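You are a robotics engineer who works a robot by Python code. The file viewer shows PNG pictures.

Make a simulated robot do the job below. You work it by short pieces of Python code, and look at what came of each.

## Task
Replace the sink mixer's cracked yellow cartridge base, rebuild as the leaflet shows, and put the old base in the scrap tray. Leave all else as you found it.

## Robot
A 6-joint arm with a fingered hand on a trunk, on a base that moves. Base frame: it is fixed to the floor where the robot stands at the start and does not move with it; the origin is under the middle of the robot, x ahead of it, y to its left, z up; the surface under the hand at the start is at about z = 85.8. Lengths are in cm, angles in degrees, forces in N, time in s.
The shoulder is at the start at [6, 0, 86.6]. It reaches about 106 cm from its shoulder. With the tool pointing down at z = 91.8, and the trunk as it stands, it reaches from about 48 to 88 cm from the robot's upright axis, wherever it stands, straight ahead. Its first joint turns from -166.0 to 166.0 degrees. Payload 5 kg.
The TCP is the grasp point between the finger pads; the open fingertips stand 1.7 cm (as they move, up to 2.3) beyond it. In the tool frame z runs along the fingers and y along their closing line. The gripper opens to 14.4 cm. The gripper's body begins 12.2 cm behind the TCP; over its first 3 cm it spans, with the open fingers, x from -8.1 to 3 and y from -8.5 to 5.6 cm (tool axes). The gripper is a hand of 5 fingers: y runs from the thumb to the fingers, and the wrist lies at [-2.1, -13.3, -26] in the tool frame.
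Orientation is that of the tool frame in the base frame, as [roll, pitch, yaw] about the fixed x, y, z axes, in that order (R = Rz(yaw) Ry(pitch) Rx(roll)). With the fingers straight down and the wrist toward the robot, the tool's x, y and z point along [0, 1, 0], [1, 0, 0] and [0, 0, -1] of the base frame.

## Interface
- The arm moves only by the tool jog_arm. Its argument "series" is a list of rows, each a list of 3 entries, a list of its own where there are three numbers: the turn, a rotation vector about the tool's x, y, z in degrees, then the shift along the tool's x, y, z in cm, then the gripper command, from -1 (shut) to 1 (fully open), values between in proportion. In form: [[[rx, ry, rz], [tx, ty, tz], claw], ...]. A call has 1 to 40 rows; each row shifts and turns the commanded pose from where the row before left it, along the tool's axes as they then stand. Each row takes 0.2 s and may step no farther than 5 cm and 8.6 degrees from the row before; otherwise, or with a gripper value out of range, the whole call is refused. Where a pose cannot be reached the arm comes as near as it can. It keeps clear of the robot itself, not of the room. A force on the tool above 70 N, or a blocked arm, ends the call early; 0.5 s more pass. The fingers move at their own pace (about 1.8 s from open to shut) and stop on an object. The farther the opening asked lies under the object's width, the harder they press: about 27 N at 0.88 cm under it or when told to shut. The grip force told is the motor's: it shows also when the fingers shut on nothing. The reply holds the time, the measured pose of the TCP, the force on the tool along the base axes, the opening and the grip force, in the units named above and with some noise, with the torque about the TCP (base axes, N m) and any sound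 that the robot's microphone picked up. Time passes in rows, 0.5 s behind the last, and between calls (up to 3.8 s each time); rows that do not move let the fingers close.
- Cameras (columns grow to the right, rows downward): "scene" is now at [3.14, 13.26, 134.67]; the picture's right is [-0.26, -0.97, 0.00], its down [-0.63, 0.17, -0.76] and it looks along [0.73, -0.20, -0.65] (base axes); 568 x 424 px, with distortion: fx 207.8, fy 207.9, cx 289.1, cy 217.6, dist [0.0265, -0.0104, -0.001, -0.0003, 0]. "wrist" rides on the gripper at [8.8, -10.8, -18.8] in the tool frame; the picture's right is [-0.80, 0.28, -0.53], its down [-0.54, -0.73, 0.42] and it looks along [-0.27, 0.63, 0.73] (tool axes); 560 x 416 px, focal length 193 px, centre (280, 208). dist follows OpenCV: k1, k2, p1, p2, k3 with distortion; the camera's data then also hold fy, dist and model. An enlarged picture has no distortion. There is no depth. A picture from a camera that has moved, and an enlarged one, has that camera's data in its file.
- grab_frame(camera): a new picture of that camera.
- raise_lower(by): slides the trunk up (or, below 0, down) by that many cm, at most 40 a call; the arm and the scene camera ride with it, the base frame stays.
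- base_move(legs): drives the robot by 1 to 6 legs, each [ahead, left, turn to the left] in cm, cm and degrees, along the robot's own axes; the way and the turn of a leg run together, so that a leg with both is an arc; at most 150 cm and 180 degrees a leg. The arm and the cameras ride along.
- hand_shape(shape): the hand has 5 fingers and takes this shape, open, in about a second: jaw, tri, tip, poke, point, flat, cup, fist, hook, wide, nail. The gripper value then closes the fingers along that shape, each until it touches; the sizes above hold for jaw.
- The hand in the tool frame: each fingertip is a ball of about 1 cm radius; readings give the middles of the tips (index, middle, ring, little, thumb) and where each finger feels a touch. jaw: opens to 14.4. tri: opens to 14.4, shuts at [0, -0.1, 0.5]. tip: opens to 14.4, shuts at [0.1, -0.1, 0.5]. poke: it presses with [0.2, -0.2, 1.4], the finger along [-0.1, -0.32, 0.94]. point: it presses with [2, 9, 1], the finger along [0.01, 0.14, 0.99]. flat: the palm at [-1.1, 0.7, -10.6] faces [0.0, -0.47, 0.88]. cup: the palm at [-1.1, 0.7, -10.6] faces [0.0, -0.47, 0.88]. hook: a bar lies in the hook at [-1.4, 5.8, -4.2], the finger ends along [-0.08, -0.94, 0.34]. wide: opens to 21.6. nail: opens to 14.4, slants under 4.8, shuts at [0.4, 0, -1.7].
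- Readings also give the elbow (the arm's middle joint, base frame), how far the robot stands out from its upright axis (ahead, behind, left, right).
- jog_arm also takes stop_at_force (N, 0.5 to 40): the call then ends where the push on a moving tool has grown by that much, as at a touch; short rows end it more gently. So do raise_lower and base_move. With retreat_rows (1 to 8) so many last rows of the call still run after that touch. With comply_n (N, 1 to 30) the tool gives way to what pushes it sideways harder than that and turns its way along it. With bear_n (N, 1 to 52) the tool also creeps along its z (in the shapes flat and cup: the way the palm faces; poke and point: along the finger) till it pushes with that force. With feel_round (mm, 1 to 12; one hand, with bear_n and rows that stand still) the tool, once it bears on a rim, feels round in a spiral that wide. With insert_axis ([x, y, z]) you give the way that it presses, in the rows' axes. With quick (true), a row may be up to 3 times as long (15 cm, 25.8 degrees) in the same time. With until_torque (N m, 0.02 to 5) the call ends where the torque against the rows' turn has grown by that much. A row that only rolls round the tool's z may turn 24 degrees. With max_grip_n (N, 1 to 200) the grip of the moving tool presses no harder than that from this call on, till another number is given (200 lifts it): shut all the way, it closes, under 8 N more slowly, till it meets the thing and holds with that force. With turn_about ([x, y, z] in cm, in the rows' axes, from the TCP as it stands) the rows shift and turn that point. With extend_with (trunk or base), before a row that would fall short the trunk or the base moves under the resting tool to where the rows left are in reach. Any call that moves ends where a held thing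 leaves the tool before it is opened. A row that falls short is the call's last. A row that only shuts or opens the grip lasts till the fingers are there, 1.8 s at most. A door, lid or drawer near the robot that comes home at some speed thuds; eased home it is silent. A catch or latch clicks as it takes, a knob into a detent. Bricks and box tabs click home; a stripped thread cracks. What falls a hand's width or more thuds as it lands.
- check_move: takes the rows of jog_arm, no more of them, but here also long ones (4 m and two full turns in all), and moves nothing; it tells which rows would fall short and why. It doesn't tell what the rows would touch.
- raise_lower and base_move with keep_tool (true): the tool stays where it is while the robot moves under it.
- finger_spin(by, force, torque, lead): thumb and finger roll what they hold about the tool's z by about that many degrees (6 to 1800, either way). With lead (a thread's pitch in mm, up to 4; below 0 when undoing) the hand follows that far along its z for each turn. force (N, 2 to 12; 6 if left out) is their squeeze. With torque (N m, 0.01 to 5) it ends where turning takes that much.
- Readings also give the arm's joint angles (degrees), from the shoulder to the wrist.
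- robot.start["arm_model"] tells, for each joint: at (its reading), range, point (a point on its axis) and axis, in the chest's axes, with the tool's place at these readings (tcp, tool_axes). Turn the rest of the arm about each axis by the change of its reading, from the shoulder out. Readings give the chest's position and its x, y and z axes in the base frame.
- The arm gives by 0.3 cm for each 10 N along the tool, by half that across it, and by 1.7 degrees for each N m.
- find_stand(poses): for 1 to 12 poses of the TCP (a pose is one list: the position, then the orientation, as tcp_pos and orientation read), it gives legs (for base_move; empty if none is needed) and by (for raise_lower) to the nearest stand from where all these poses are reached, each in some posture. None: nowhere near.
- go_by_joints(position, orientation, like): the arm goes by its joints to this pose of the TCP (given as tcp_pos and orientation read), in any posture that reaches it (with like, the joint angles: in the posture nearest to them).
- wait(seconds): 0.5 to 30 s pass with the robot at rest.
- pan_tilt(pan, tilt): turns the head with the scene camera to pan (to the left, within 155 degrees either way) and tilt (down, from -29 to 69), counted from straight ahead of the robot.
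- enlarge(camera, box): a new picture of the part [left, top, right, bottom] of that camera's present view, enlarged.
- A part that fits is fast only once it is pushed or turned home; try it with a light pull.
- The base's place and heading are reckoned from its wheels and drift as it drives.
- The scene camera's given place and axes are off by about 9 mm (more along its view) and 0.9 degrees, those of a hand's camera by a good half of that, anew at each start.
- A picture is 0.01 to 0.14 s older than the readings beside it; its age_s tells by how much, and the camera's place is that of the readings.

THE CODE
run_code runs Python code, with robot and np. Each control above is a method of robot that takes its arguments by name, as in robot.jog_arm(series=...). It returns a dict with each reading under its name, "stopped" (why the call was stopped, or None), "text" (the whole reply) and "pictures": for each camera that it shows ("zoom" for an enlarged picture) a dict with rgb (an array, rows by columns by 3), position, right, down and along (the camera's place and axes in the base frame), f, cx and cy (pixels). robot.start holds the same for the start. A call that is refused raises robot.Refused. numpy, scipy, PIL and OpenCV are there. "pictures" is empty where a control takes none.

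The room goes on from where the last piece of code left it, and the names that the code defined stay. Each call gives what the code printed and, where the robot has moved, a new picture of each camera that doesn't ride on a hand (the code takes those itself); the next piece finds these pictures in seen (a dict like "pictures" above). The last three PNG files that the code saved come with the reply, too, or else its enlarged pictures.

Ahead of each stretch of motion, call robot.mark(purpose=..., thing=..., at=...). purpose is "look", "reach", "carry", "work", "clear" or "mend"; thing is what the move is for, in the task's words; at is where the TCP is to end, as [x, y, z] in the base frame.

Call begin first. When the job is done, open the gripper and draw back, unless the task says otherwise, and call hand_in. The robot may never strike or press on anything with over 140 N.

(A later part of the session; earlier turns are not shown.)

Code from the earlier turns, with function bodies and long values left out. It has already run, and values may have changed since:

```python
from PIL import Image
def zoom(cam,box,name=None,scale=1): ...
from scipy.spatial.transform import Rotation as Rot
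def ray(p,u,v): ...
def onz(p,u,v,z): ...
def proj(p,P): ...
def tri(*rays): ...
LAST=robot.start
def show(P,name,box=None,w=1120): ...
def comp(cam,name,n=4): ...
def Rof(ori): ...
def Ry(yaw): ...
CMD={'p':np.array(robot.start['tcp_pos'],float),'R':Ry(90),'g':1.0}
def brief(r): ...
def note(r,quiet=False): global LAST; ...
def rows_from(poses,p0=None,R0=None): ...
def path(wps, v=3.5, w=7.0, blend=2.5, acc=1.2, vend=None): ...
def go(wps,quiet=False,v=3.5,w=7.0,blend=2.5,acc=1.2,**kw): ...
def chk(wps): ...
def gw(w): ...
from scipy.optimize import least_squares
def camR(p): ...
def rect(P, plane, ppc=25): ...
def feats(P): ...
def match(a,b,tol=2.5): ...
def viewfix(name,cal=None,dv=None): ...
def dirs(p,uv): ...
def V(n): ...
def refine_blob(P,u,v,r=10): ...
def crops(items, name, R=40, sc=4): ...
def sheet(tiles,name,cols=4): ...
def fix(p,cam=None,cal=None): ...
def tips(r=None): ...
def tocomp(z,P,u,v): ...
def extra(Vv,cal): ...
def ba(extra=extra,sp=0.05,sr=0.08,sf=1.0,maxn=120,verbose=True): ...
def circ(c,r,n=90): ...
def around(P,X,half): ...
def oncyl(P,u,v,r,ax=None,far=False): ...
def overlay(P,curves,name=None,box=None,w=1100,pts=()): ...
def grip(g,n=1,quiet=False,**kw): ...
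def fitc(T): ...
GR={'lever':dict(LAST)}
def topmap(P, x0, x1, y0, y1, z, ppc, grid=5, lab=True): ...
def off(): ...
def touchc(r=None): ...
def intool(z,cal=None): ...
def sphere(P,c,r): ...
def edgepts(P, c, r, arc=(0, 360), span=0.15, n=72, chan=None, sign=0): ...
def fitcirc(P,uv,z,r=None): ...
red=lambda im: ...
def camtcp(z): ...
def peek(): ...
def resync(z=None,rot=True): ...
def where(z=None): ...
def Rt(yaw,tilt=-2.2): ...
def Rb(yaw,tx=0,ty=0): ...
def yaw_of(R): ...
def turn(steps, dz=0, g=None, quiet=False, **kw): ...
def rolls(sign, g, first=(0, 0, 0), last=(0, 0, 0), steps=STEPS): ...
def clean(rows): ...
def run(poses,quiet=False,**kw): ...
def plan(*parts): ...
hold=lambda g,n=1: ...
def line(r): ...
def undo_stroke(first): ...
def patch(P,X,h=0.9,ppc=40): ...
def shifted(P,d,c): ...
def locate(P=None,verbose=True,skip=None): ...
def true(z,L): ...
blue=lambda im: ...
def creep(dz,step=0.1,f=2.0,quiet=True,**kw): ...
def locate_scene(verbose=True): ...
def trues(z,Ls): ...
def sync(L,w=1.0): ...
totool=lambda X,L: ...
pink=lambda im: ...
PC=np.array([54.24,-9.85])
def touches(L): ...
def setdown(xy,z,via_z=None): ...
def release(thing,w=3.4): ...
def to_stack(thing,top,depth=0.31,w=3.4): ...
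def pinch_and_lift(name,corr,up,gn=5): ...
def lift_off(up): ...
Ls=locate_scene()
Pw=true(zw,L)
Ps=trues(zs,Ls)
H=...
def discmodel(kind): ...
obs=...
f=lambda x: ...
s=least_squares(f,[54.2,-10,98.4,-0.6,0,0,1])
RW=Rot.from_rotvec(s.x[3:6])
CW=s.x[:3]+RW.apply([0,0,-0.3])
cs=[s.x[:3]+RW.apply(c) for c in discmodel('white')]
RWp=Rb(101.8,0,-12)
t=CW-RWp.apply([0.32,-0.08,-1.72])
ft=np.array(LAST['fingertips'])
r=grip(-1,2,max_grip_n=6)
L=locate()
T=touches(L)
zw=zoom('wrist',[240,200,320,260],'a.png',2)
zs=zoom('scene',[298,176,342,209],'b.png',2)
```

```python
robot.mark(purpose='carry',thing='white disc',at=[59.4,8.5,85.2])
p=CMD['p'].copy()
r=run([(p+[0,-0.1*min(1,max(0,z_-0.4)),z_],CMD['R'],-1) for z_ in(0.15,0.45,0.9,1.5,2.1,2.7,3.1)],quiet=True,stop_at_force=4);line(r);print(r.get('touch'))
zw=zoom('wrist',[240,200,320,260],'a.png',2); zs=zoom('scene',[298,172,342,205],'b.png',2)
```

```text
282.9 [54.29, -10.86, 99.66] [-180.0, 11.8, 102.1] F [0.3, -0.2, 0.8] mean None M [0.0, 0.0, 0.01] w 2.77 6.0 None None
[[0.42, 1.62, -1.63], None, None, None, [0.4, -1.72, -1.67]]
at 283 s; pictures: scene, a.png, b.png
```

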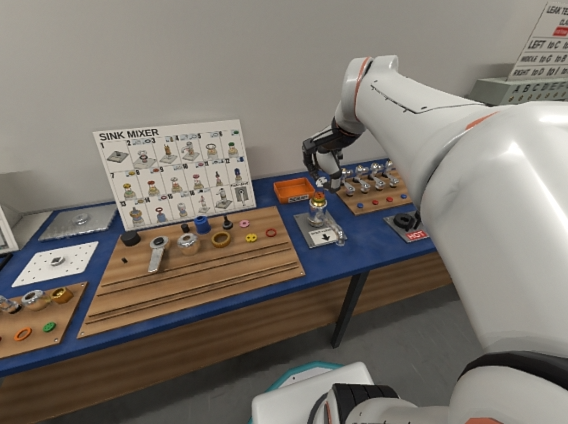

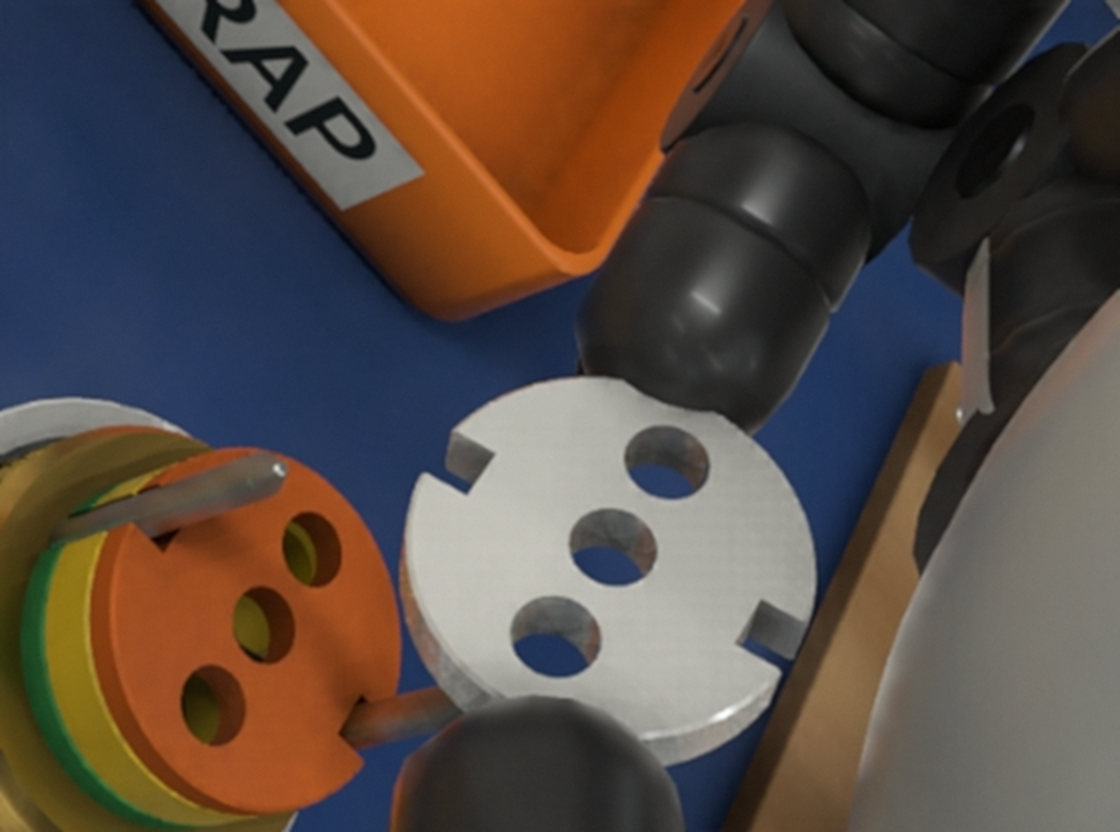

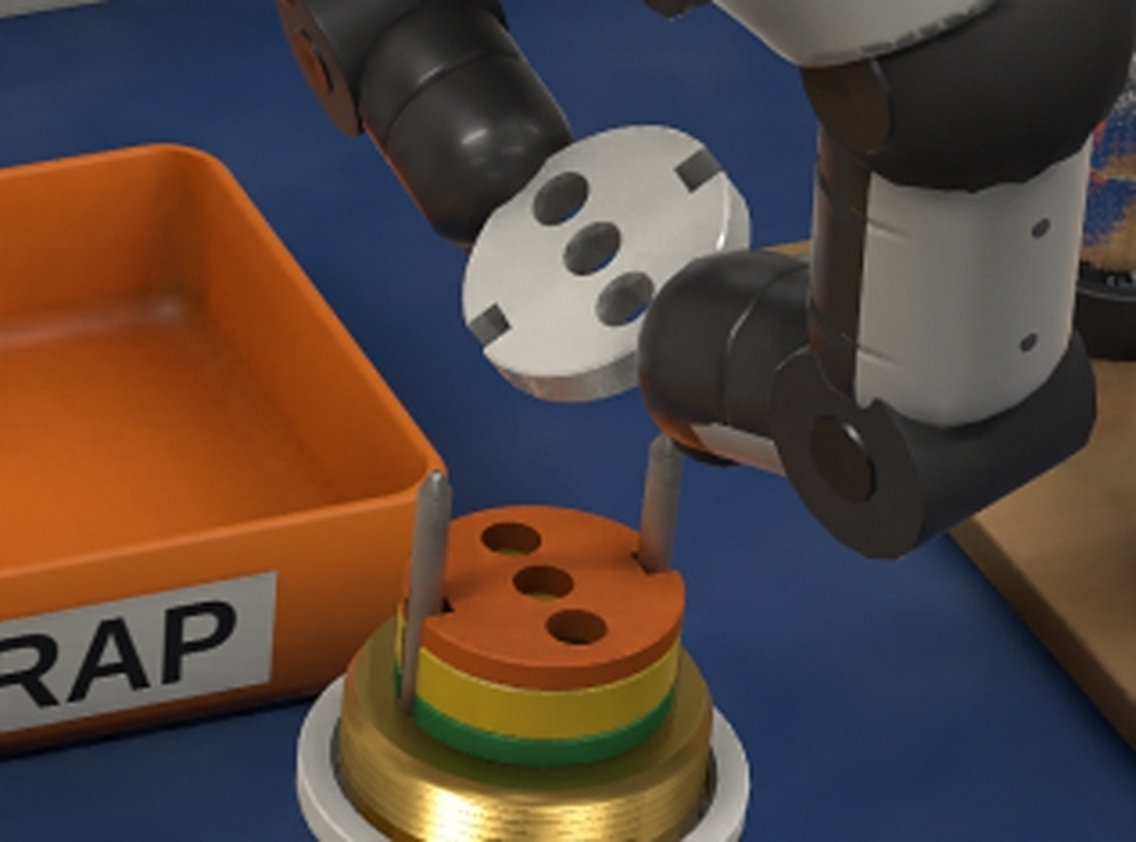

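```python
p=CMD['p'].copy();Rd_=Rt(106,0)
r=go([((55.3,-3.5,99.9),Rb(103,0,-8),None),((59.5,8.3,91),Rd_,None),((59.5,8.3,85.6),Rd_,None)],blend=4,quiet=True,v=3.0,acc=0.8);line(r)
r=creep(-0.7,0.08,1.8);print(r.get('touch'))
L=locate();print(CMD['p']);zw0=zoom('wrist',[235,200,315,260])
release('white disc',4.0)
zw=zoom('wrist',[235,200,315,260])
Image.fromarray(np.hstack([zw0['rgb'],zw['rgb']])).resize((1680,624),Image.LANCZOS).save('a.png')
```

```text
286.2 [59.45, 8.31, 85.63] [-179.9, 0.2, 105.9] F [0.2, 0.1, -1.5] mean None M [0.01, -0.04, 0.05] w 2.76 5.8 None None
STOPPED: stopped in row 7: the force on the tool changed by as much as was asked; the commanded pose now lies on the row's line, as far along as the tool got
288.1 [59.6, 8.35, 85.38] [-179.9, 0.2, 105.9] F [-0.3, -0.5, 0.5] mean None M [-0.01, -0.03, 0.01] w 2.77 6.0 None stopped in row 7: the force on the tool changed by as much as was asked; the commanded pose now lies on the row's line, as far along as the tool got
[[0.5, 1.64, -1.51], None, None, None, [0.38, -1.76, -1.79]]
located [59.51  8.38 85.18] [-179.87    0.17  105.79] +- [0.03 0.02 0.03] reading [59.6   8.35 85.38] n 618 [] d [ 0.12  0.03 -0.07 -0.04  0.07 -0.02]
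[59.5   8.3  85.35]
at 290 s; pictures: scene, a.png
```

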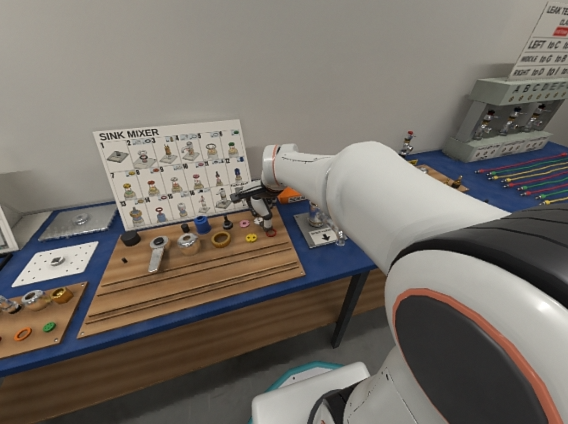

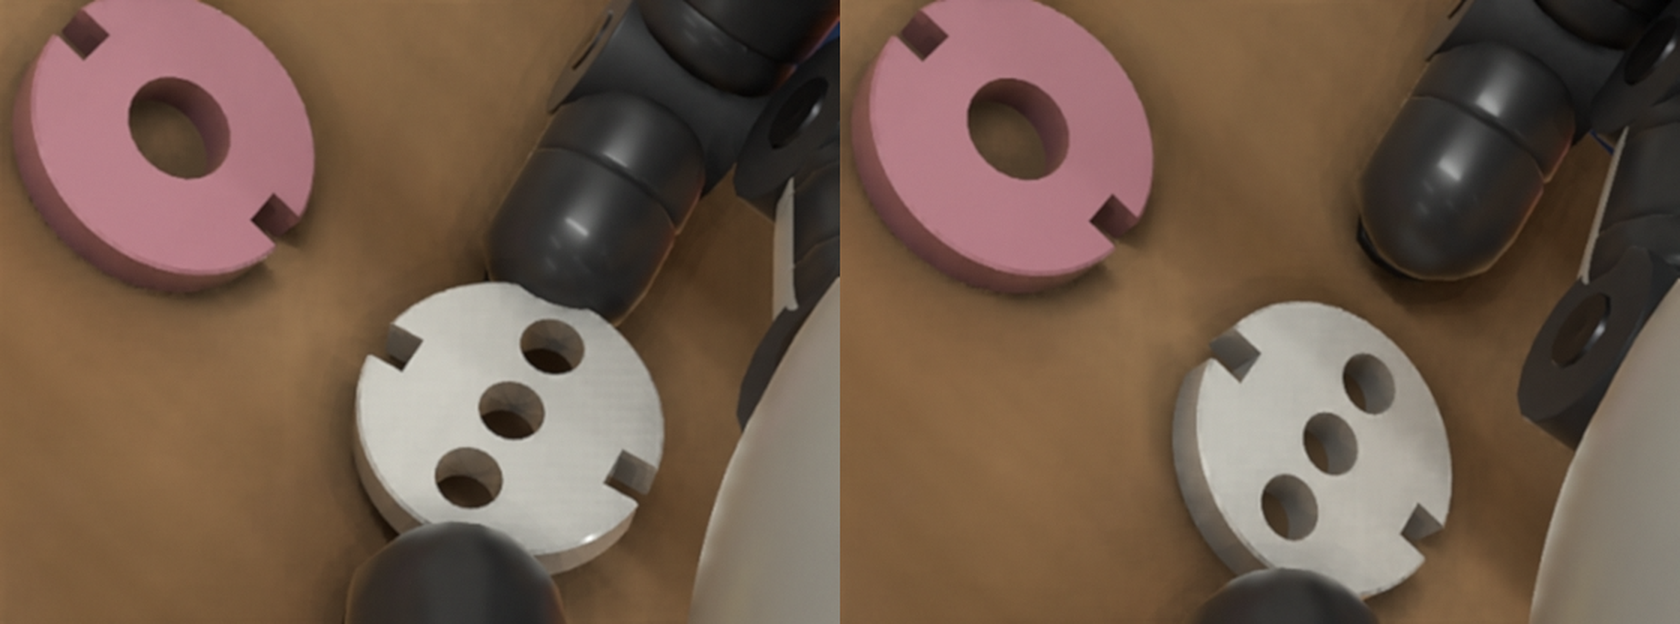

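```python
CMD['p'][2]=85.2
RT=Rt(93.7,-2.45);TP=np.array([0.02,-0.03,0.47])
t=np.r_[PC,96.83]-RT.apply(TP);print(t)
robot.mark(purpose='reach',thing='orange seal',at=t.tolist())
p=CMD['p'].copy()
r=go([(p+[0,0,5],None,gw(4.4)),((55.5,-2,102),Rt(96,-2),gw(8)),((t[0],t[1],102),RT,gw(11))],blend=3,quiet=True)
note(robot.hand_shape(shape='tri'),quiet=True);CMD['g']=1.0
ps=path([((t[0],t[1],99.3),RT,gw(3.8))],v=0.5,acc=0.4)
ps=[(p_,R_,max(gw(3.8),1-0.26*(i+1))) for i,(p_,R_,g_) in enumerate(ps)]
r=run(ps+[ps[-1]],quiet=True);line(r);print(r['fingertips'])
L=locate();Ls=locate_scene();zw=zoom('wrist',[230,215,300,267],'a.png',2); zs=zoom('scene',[300,180,340,210],'b.png',2)
Pw=true(zw,L);Ps=trues(zs,Ls)
for z_ in(96.8,96.9):
    print(z_,[fitcirc(P_,edgepts(P_,[*PC,96.85],0.35,span=0.15),z_) for P_ in(Pw,Ps)])
```

```text
[54.25 -9.87 97.3 ]
295.8 [54.01, -9.78, 99.57] [177.5, -0.1, 93.7] F [0.7, -0.3, -0.4] mean None M [-0.02, 0.0, -0.01] w 3.85 0.0 None None
[[1.2, 2.89, 0.61], [-1.18, 2.92, 0.51], [-3.6, -1.02, -7.93], [-5.1, -1.15, -8.79], [-0.05, -3.11, 0.44]]
located [54.24 -9.8  99.42] [177.58  -0.14  93.71] +- [0.01 0.01 0.02] reading [54.01 -9.78 99.57] n 618 ['BR', 'FR', 'pBL', 'pFL', 'pFR', 'rF'] d [ 0.04 -0.22  0.04 -0.07 -0.04  0.01]
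scene located [ 0.02 -0.01  0.   -0.01 -0.   -0.  ] 1119 ['BR', 'FR', 'rF', 'FL']
96.8 [(array([54.24, -9.91,  0.36]), 0.0019607488752806657, 72), (array([54.25, -9.89,  0.35]), 0.004798849520513376, 72)]
96.9 [(array([54.18, -9.88,  0.36]), 0.001953689504669398, 72), (array([54.12, -9.83,  0.35]), 0.004790310865817993, 72)]
at 296 s; pictures: scene, a.png, b.png
```

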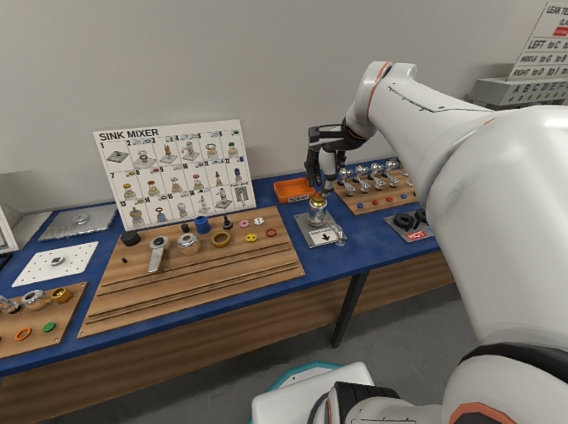

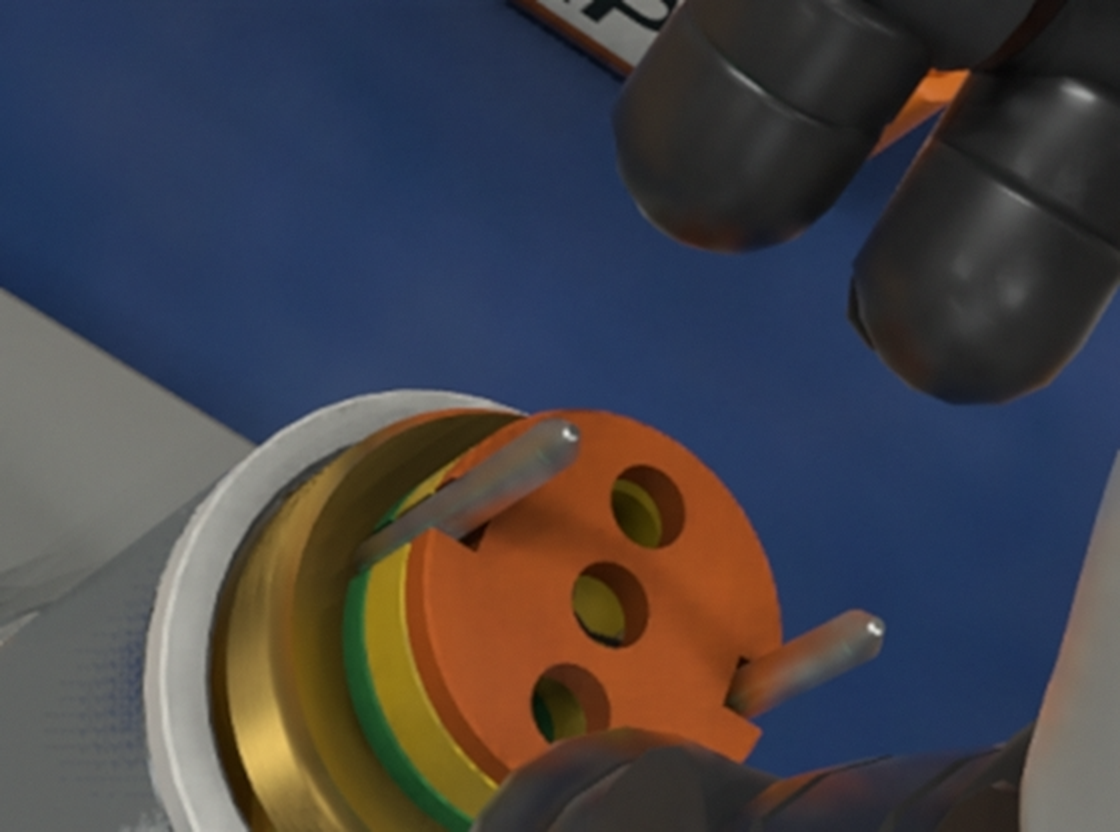

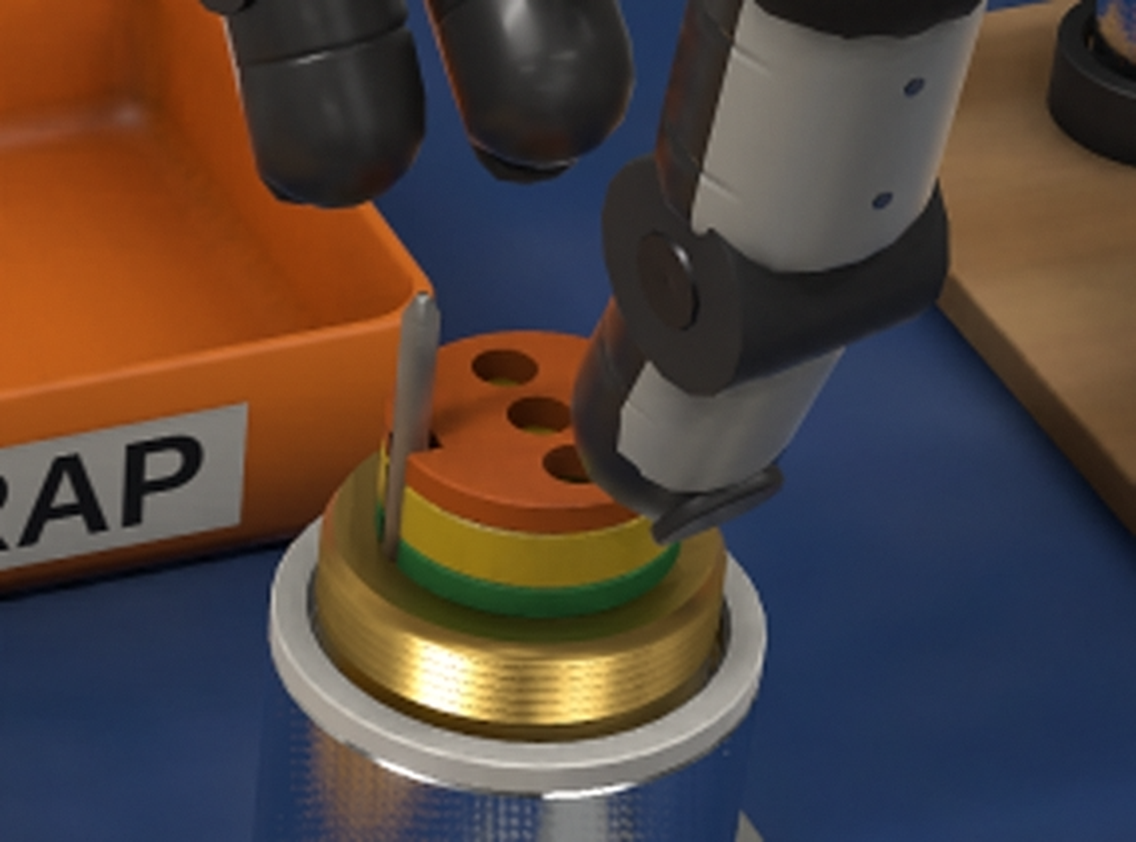

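```python
t=np.array([54.24,-9.87,96.77])-RT.apply(TP);sync(L,0.8)
r=go([(t,RT,gw(3.4))],v=0.7,acc=0.35,quiet=True);L=locate();print('want',t)
d=t-L['p'];print('corr',d)
d=np.where(abs(d)>0.05,d,0)
p=CMD['p']+d
r=run([(p,RT,gw(3.4))]*int(abs(d).max()>0)+[(p,RT,-1)]*2,max_grip_n=5)
L=locate();print(touches(L));GR['orange_L']=L
zw=zoom('wrist',[235,210,305,262],'a.png',2);GR['orange_z']=zw; zs=zoom('scene',[300,180,340,210],'b.png',2)
```

```text
sync [-0.02  0.07  0.12]
located [54.31 -9.93 97.17] [177.55  -0.1   93.69] +- [0.01 0.01 0.01] reading [54.21 -9.87 97.34] n 429 ['BR', 'FR', 'pBL', 'pFL', 'pFR', 'rF'] d [ 0.1  -0.08  0.01 -0.03  0.03 -0.03]
want [54.25 -9.89 97.24]
corr [-0.06  0.04  0.07]
clock: 298.7
tcp_pos: [54.1, -9.91, 97.38]
orientation: [177.5, -0.1, 93.7]
ft_force: [-0.3, -0.5, 0.4]
mean force: [-0.3, 0.1, 0.38]
moment: [-0.01, 0.01, -0.03]
grip_width: 2.37
grip_force: 3.6
fingertips: [[1.28, 2.21, 0.54], [-1.15, 2.08, 0.61], [-3.49, -1.02, -8.14], [-5.06, -1.06, -9.05], [0.03, -2.63, 0.47]]
touch: [[0.94, 1.38, 0.53], [-0.84, 1.39, 0.59], -, -, [0.12, -1.58, 0.55]]
joint angles: [21.0, -14.3, 0.0, 108.4, 4.2, 59.5, -48.5]
joints allow a turn about the tool's z of: [140.0, -90.0]
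meas-cmd [-0.09 -0.02  0.07] [-0.05  0.1   0.  ]
located [54.25 -9.97 97.3 ] [177.54  -0.11  93.7 ] +- [0.01 0.01 0.01] reading [54.1  -9.91 97.38] n 485 ['BR', 'FR', 'pBL', 'pFL', 'pFR', 'rF'] d [ 0.07 -0.1   0.01 -0.01  0.   -0.02]
[[ 55.59  -8.94  96.83]
 [ 55.72 -10.72  96.77]
 [ 52.69  -9.95  96.68]]
at 299 s; pictures: scene, a.png, b.png
```

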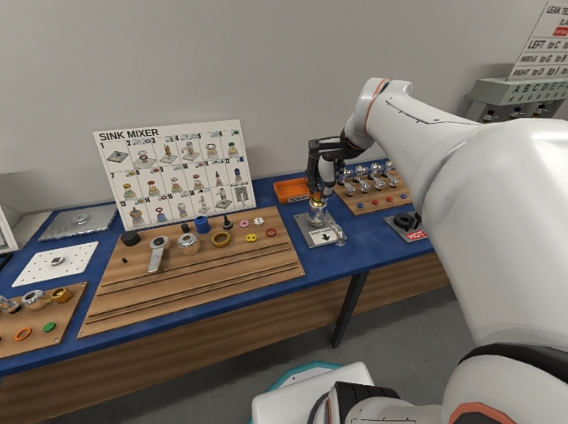

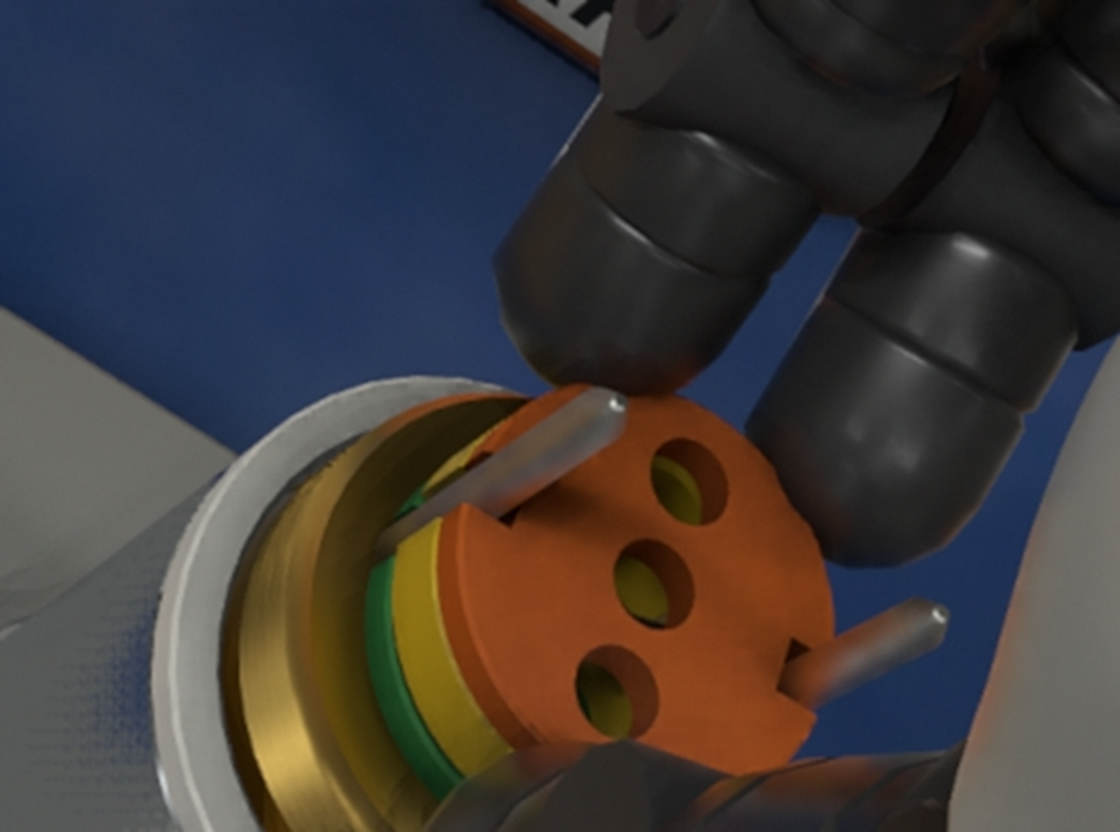

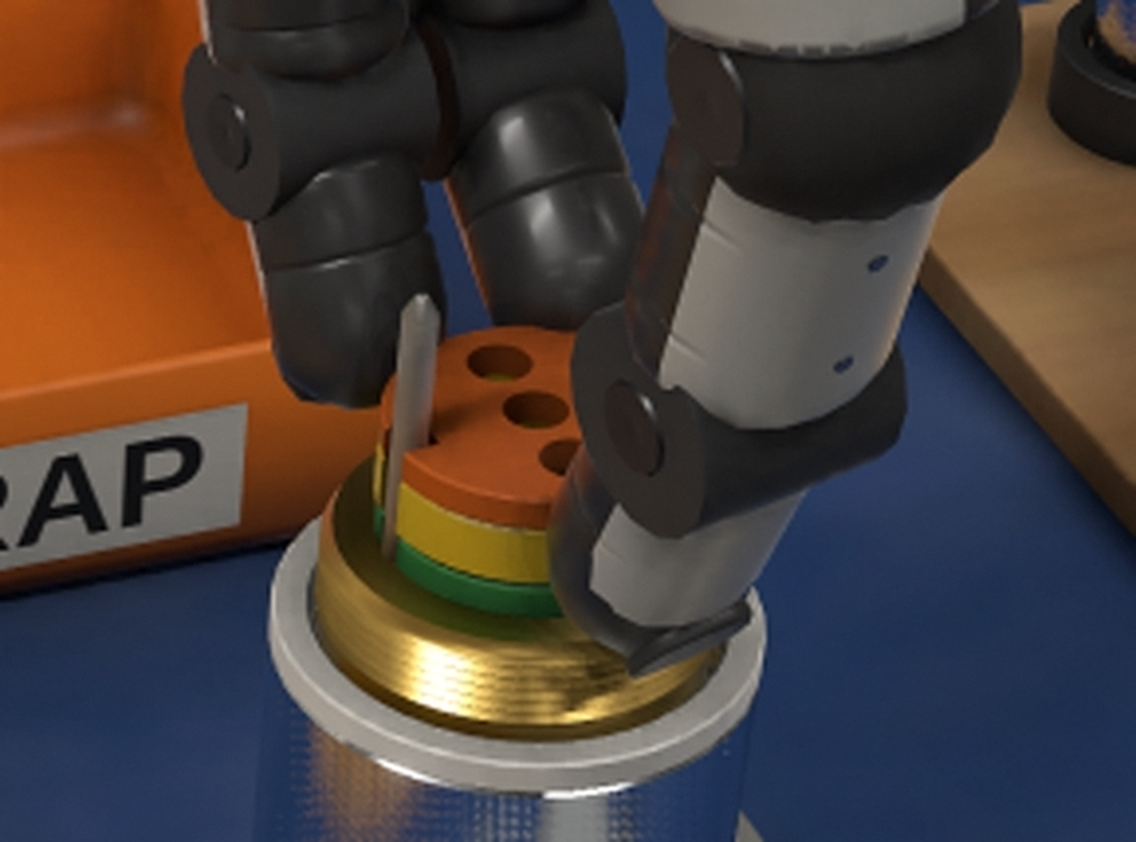

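```python
robot.mark(purpose='carry',thing='orange seal',at=[61.3,31.8,89.2])
p=CMD['p'].copy()
r=run([(p,RT,-1)]+[(p+[0,0.03,z_],RT,-1) for z_ in(0.12,0.35,0.6,0.8)],quiet=True,stop_at_force=4);line(r);print(r.get('touch'))
zw=zoom('wrist',[235,210,305,262],'a.png',2);zs=zoom('scene',[300,180,340,210],'b.png',2)
```

```text
299.9 [54.09, -9.8, 98.05] [177.6, -0.1, 93.7] F [0.1, -0.2, -0.2] mean None M [0.01, -0.01, 0.01] w 2.38 3.3 None None
[[0.93, 1.41, 0.7], [-0.72, 1.35, 0.61], None, None, [0.15, -1.62, 0.57]]
at 300 s; pictures: scene, a.png, b.png
```

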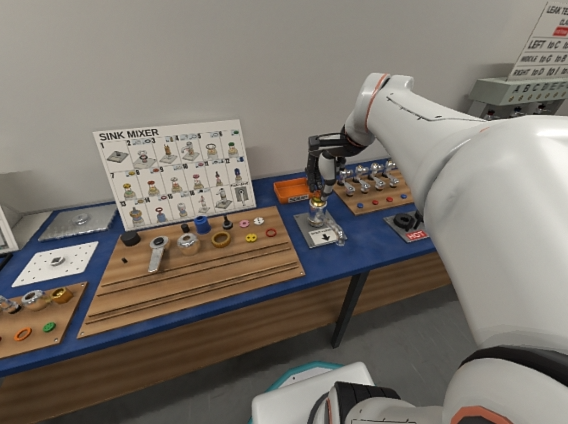

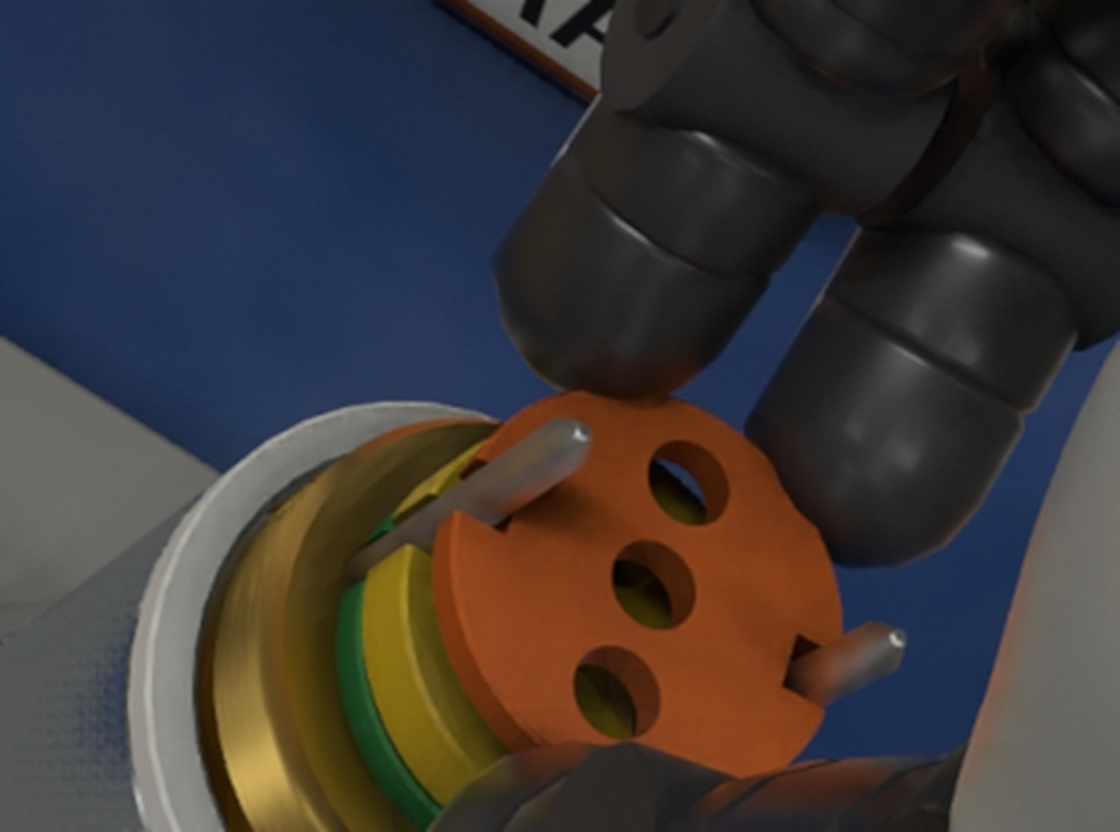

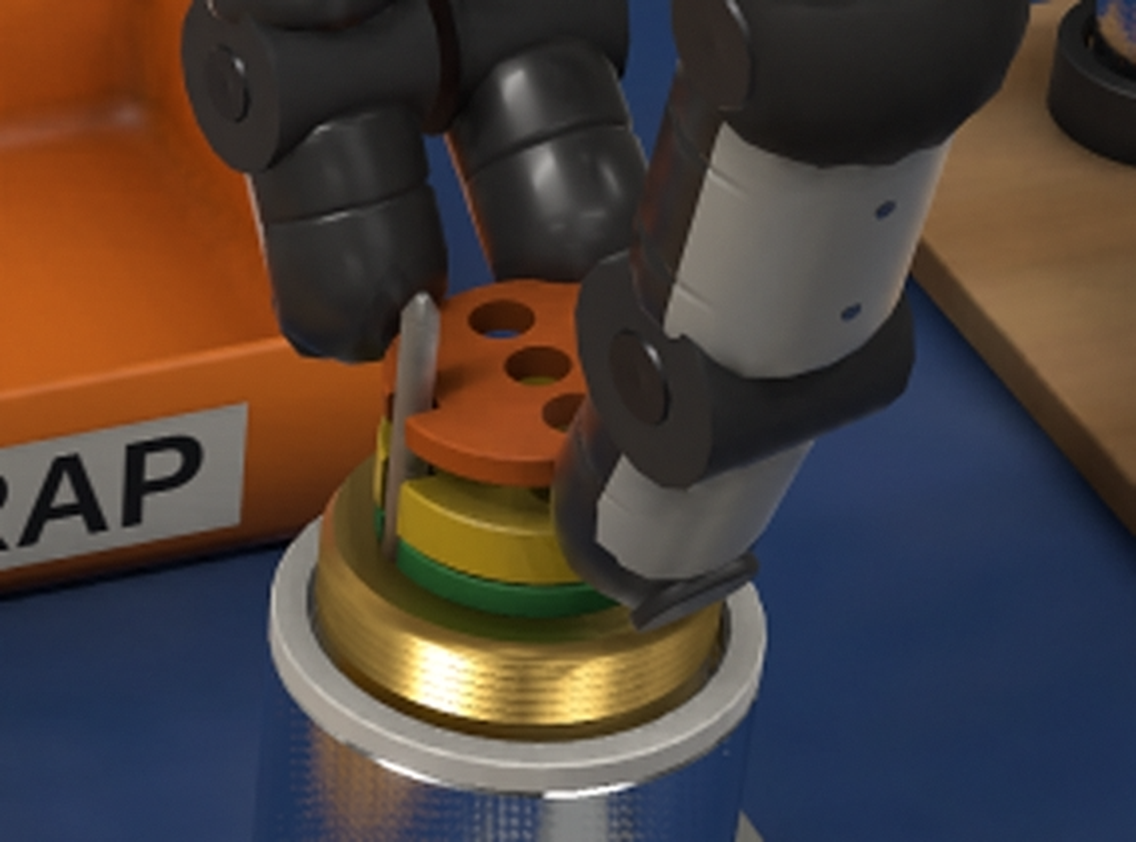

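```python
L=locate()
zw=zoom('wrist',[235,205,315,265],'a.png',1.8)
zs=zoom('scene',[298,174,342,207],'b.png',1.8)
show_=comp('scene','s20'); Image.fromarray(show_['rgb']).crop((500,350,1800,1250)).save('c.png')
line(LAST); print(LAST['text'])
```

```text
located [54.18 -9.9  97.96] [177.54  -0.05  93.67] +- [0.01 0.01 0.02] reading [54.09 -9.8  98.05] n 496 ['BR', 'FR', 'pBL', 'pFL', 'pFR', 'rF'] d [ 0.   -0.13 -0.06 -0.02 -0.04  0.04]
299.9 [54.09, -9.8, 98.05] [177.6, -0.1, 93.7] F [0.1, -0.2, -0.2] mean None M [0.01, -0.01, 0.01] w 2.38 3.3 None None
clock: 299.9
tcp_pos: [54.09, -9.8, 98.05]
orientation: [177.6, -0.1, 93.7]
ft_force: [0.1, -0.2, -0.2]
moment: [0.01, -0.01, 0.01]
grip_width: 2.38
grip_force: 3.3
shape: tri
fingertips: [[1.28, 2.21, 0.54], [-1.15, 2.08, 0.61], [-3.54, -0.82, -8.67], [-5.2, -0.95, -9.48], [0.03, -2.63, 0.47]]
touch: [[0.93, 1.41, 0.7], [-0.72, 1.35, 0.61], -, -, [0.15, -1.62, 0.57]]
joint angles: [20.9, -14.5, 0.0, 107.6, 3.5, 60.5, -48.3]
elbow: [1.2, 1.93, 121.7]
joints allow a turn about the tool's z of: [140.0, -90.0]
trunk travel left (down, up): [-27.5, 31.5]
robot x, y, heading: [0.24, -0.16, 0.2]
stands out: [61.7, 31.9, 31.9, 31.9]
chest position: [0.07, 0.1, 86.57]
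chest axes: [[1.0, 0.0, -0.0004], [0.0, 1.0, -0.0001], [0.0004, 0.0001, 1.0]]
head pan, tilt: [-15.0, 40.8]
at 300 s; pictures: a.png, b.png, c.png
```

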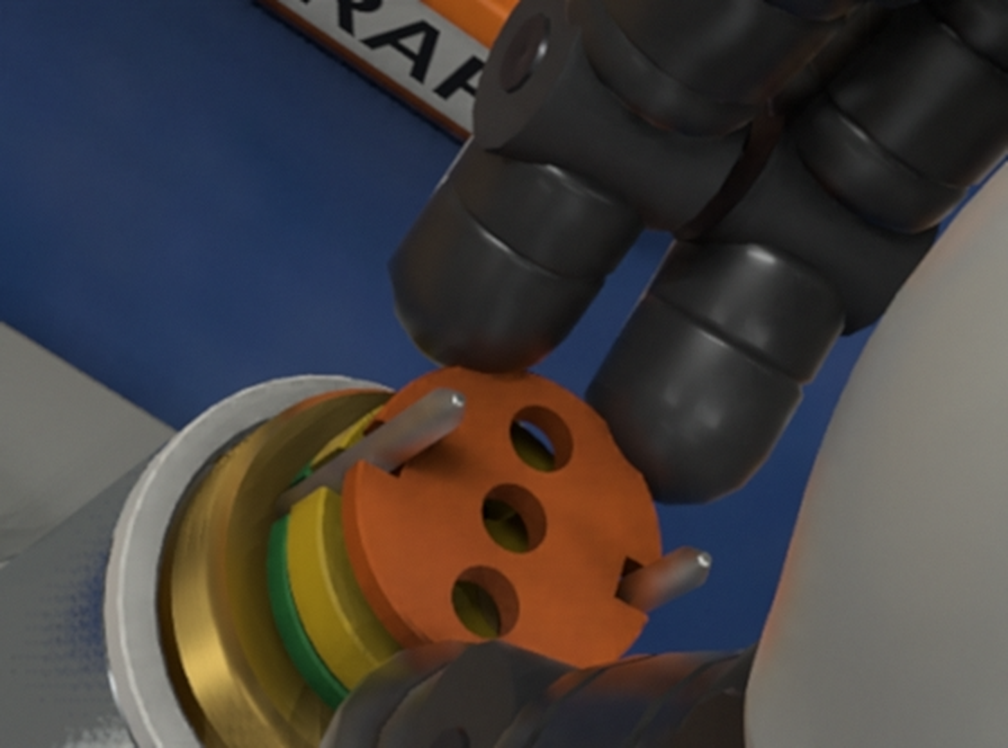

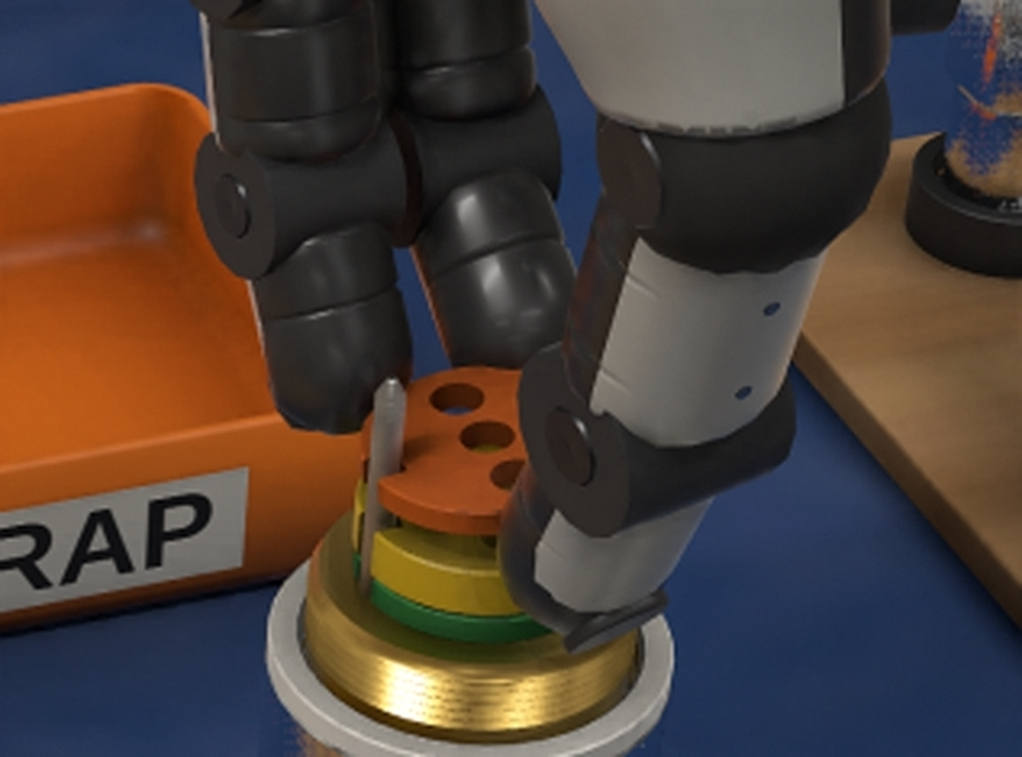

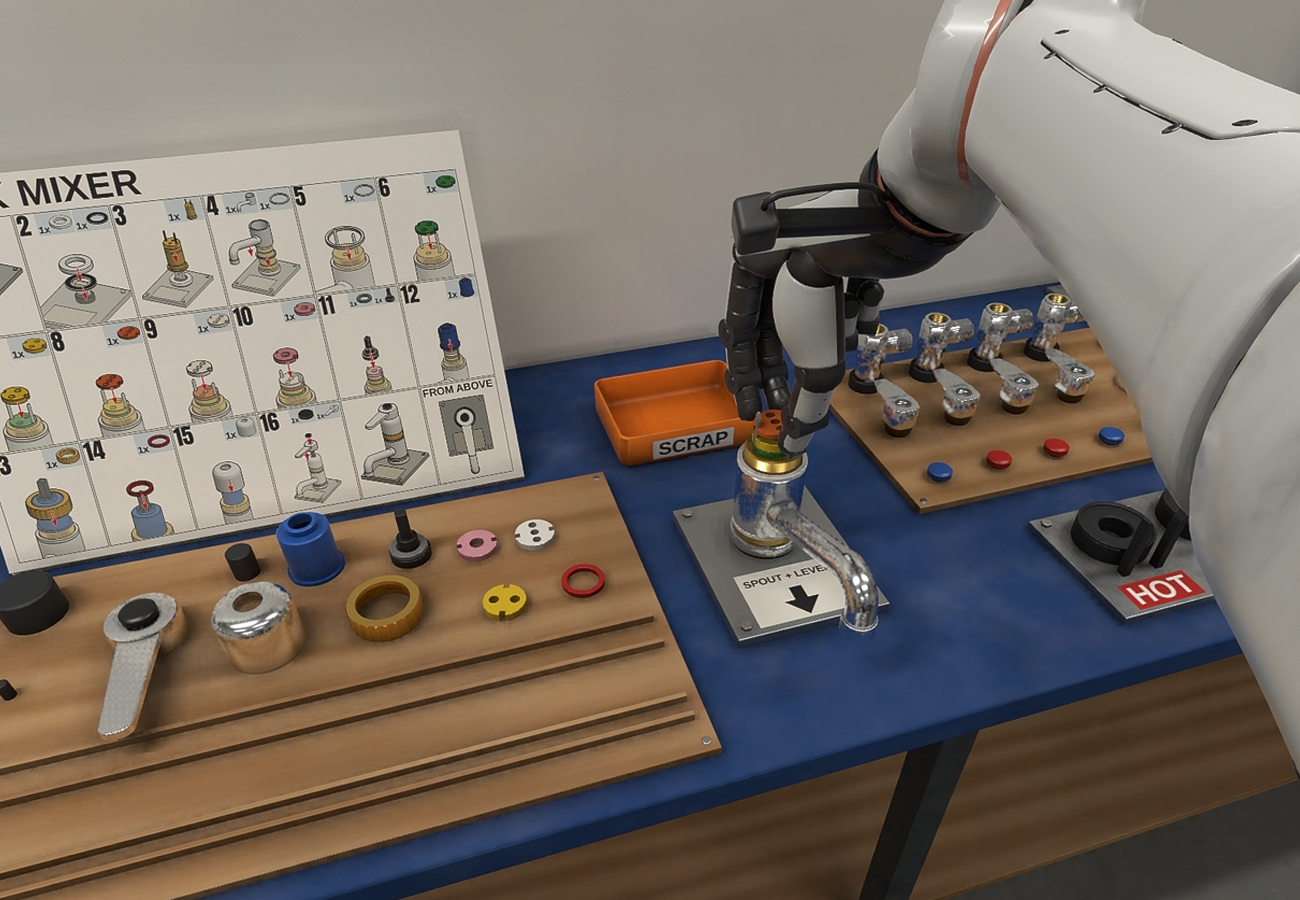

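```python
p0=CMD['p'].copy()
robot.mark(purpose='carry',thing='orange seal',at=[54.19,-9.88,100.3])
dz=np.cumsum([0.15,0.2,0.25,0.25,0.25,0.25,0.3,0.3,0.25])
poses=[(p0+[0,-0.02*min(1,(i+1)/2),d_],CMD['R'],-1) for i,d_ in enumerate(dz)]
r=run(poses,quiet=True,max_grip_n=5);line(r);print(r['touch'])
zw=zoom('wrist',[235,205,315,265],'a.png',1.8)
zs=zoom('scene',[298,166,342,199],'b.png',1.8)
```

```text
STOPPED: stopped in row 9: the held thing left the tool; the commanded pose is now the measured one
302.1 [54.04, -9.86, 100.13] [177.6, -0.2, 93.7] F [0.6, 0.0, 0.4] mean None M [-0.01, 0.02, 0.01] w 0.8 0.0 None stopped in row 9: the held thing left the tool; the commanded pose is now the measured one
Traceback (most recent call last):
  File "code89", line 5, in <module>
    r=run(poses,quiet=True,max_grip_n=5);line(r);print(r['touch'])
                                                       ~^^^^^^^^^
KeyError: 'touch'
at 302 s; pictures: scene
```

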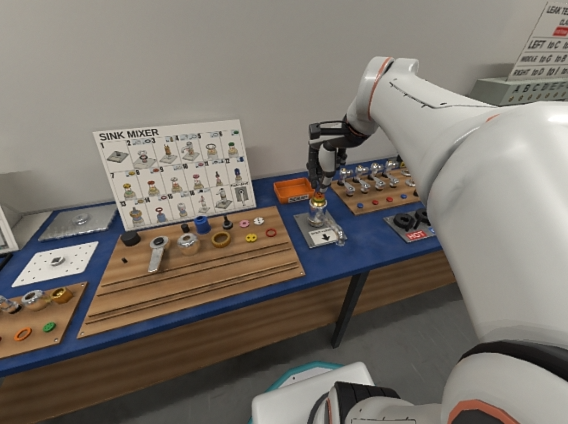

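```python
print(LAST['text'])
zw=zoom('wrist',[225,205,315,272],'a.png',1.8)
zs=zoom('scene',[298,174,342,207],'b.png',1.8)
L=locate()
```

```text
clock: 302.1
tcp_pos: [54.04, -9.86, 100.13]
orientation: [177.6, -0.2, 93.7]
ft_force: [0.6, 0.0, 0.4]
moment: [-0.01, 0.02, 0.01]
grip_width: 0.8
grip_force: 0.0
shape: tri
fingertips: [[1.26, 1.25, 0.6], [-1.28, 1.34, 0.59], [-3.49, -0.97, -8.0], [-5.2, -1.22, -8.77], [0.02, -1.63, 0.41]]
joint angles: [20.9, -14.2, 0.0, 104.6, 1.9, 63.6, -48.1]
elbow: [1.31, 1.74, 122.12]
joints allow a turn about the tool's z of: [140.0, -90.0]
trunk travel left (down, up): [-27.5, 31.5]
robot x, y, heading: [0.24, -0.16, 0.2]
stands out: [61.1, 31.9, 31.9, 31.9]
chest position: [0.06, 0.11, 86.58]
chest axes: [[1.0, 0.0, -0.0004], [0.0, 1.0, -0.0002], [0.0004, 0.0002, 1.0]]
head pan, tilt: [-15.0, 40.8]
stopped in row 9: the held thing left the tool; the commanded pose is now the measured one
located [54.23 -9.87 99.99] [177.62  -0.12  93.7 ] +- [0.01 0.01 0.02] reading [ 54.04  -9.86 100.13] n 668 ['BR', 'FR', 'pBL', 'pFL', 'pFR', 'rF'] d [ 0.13 -0.11  0.07 -0.02  0.02  0.09]
at 302 s; pictures: a.png, b.png
```

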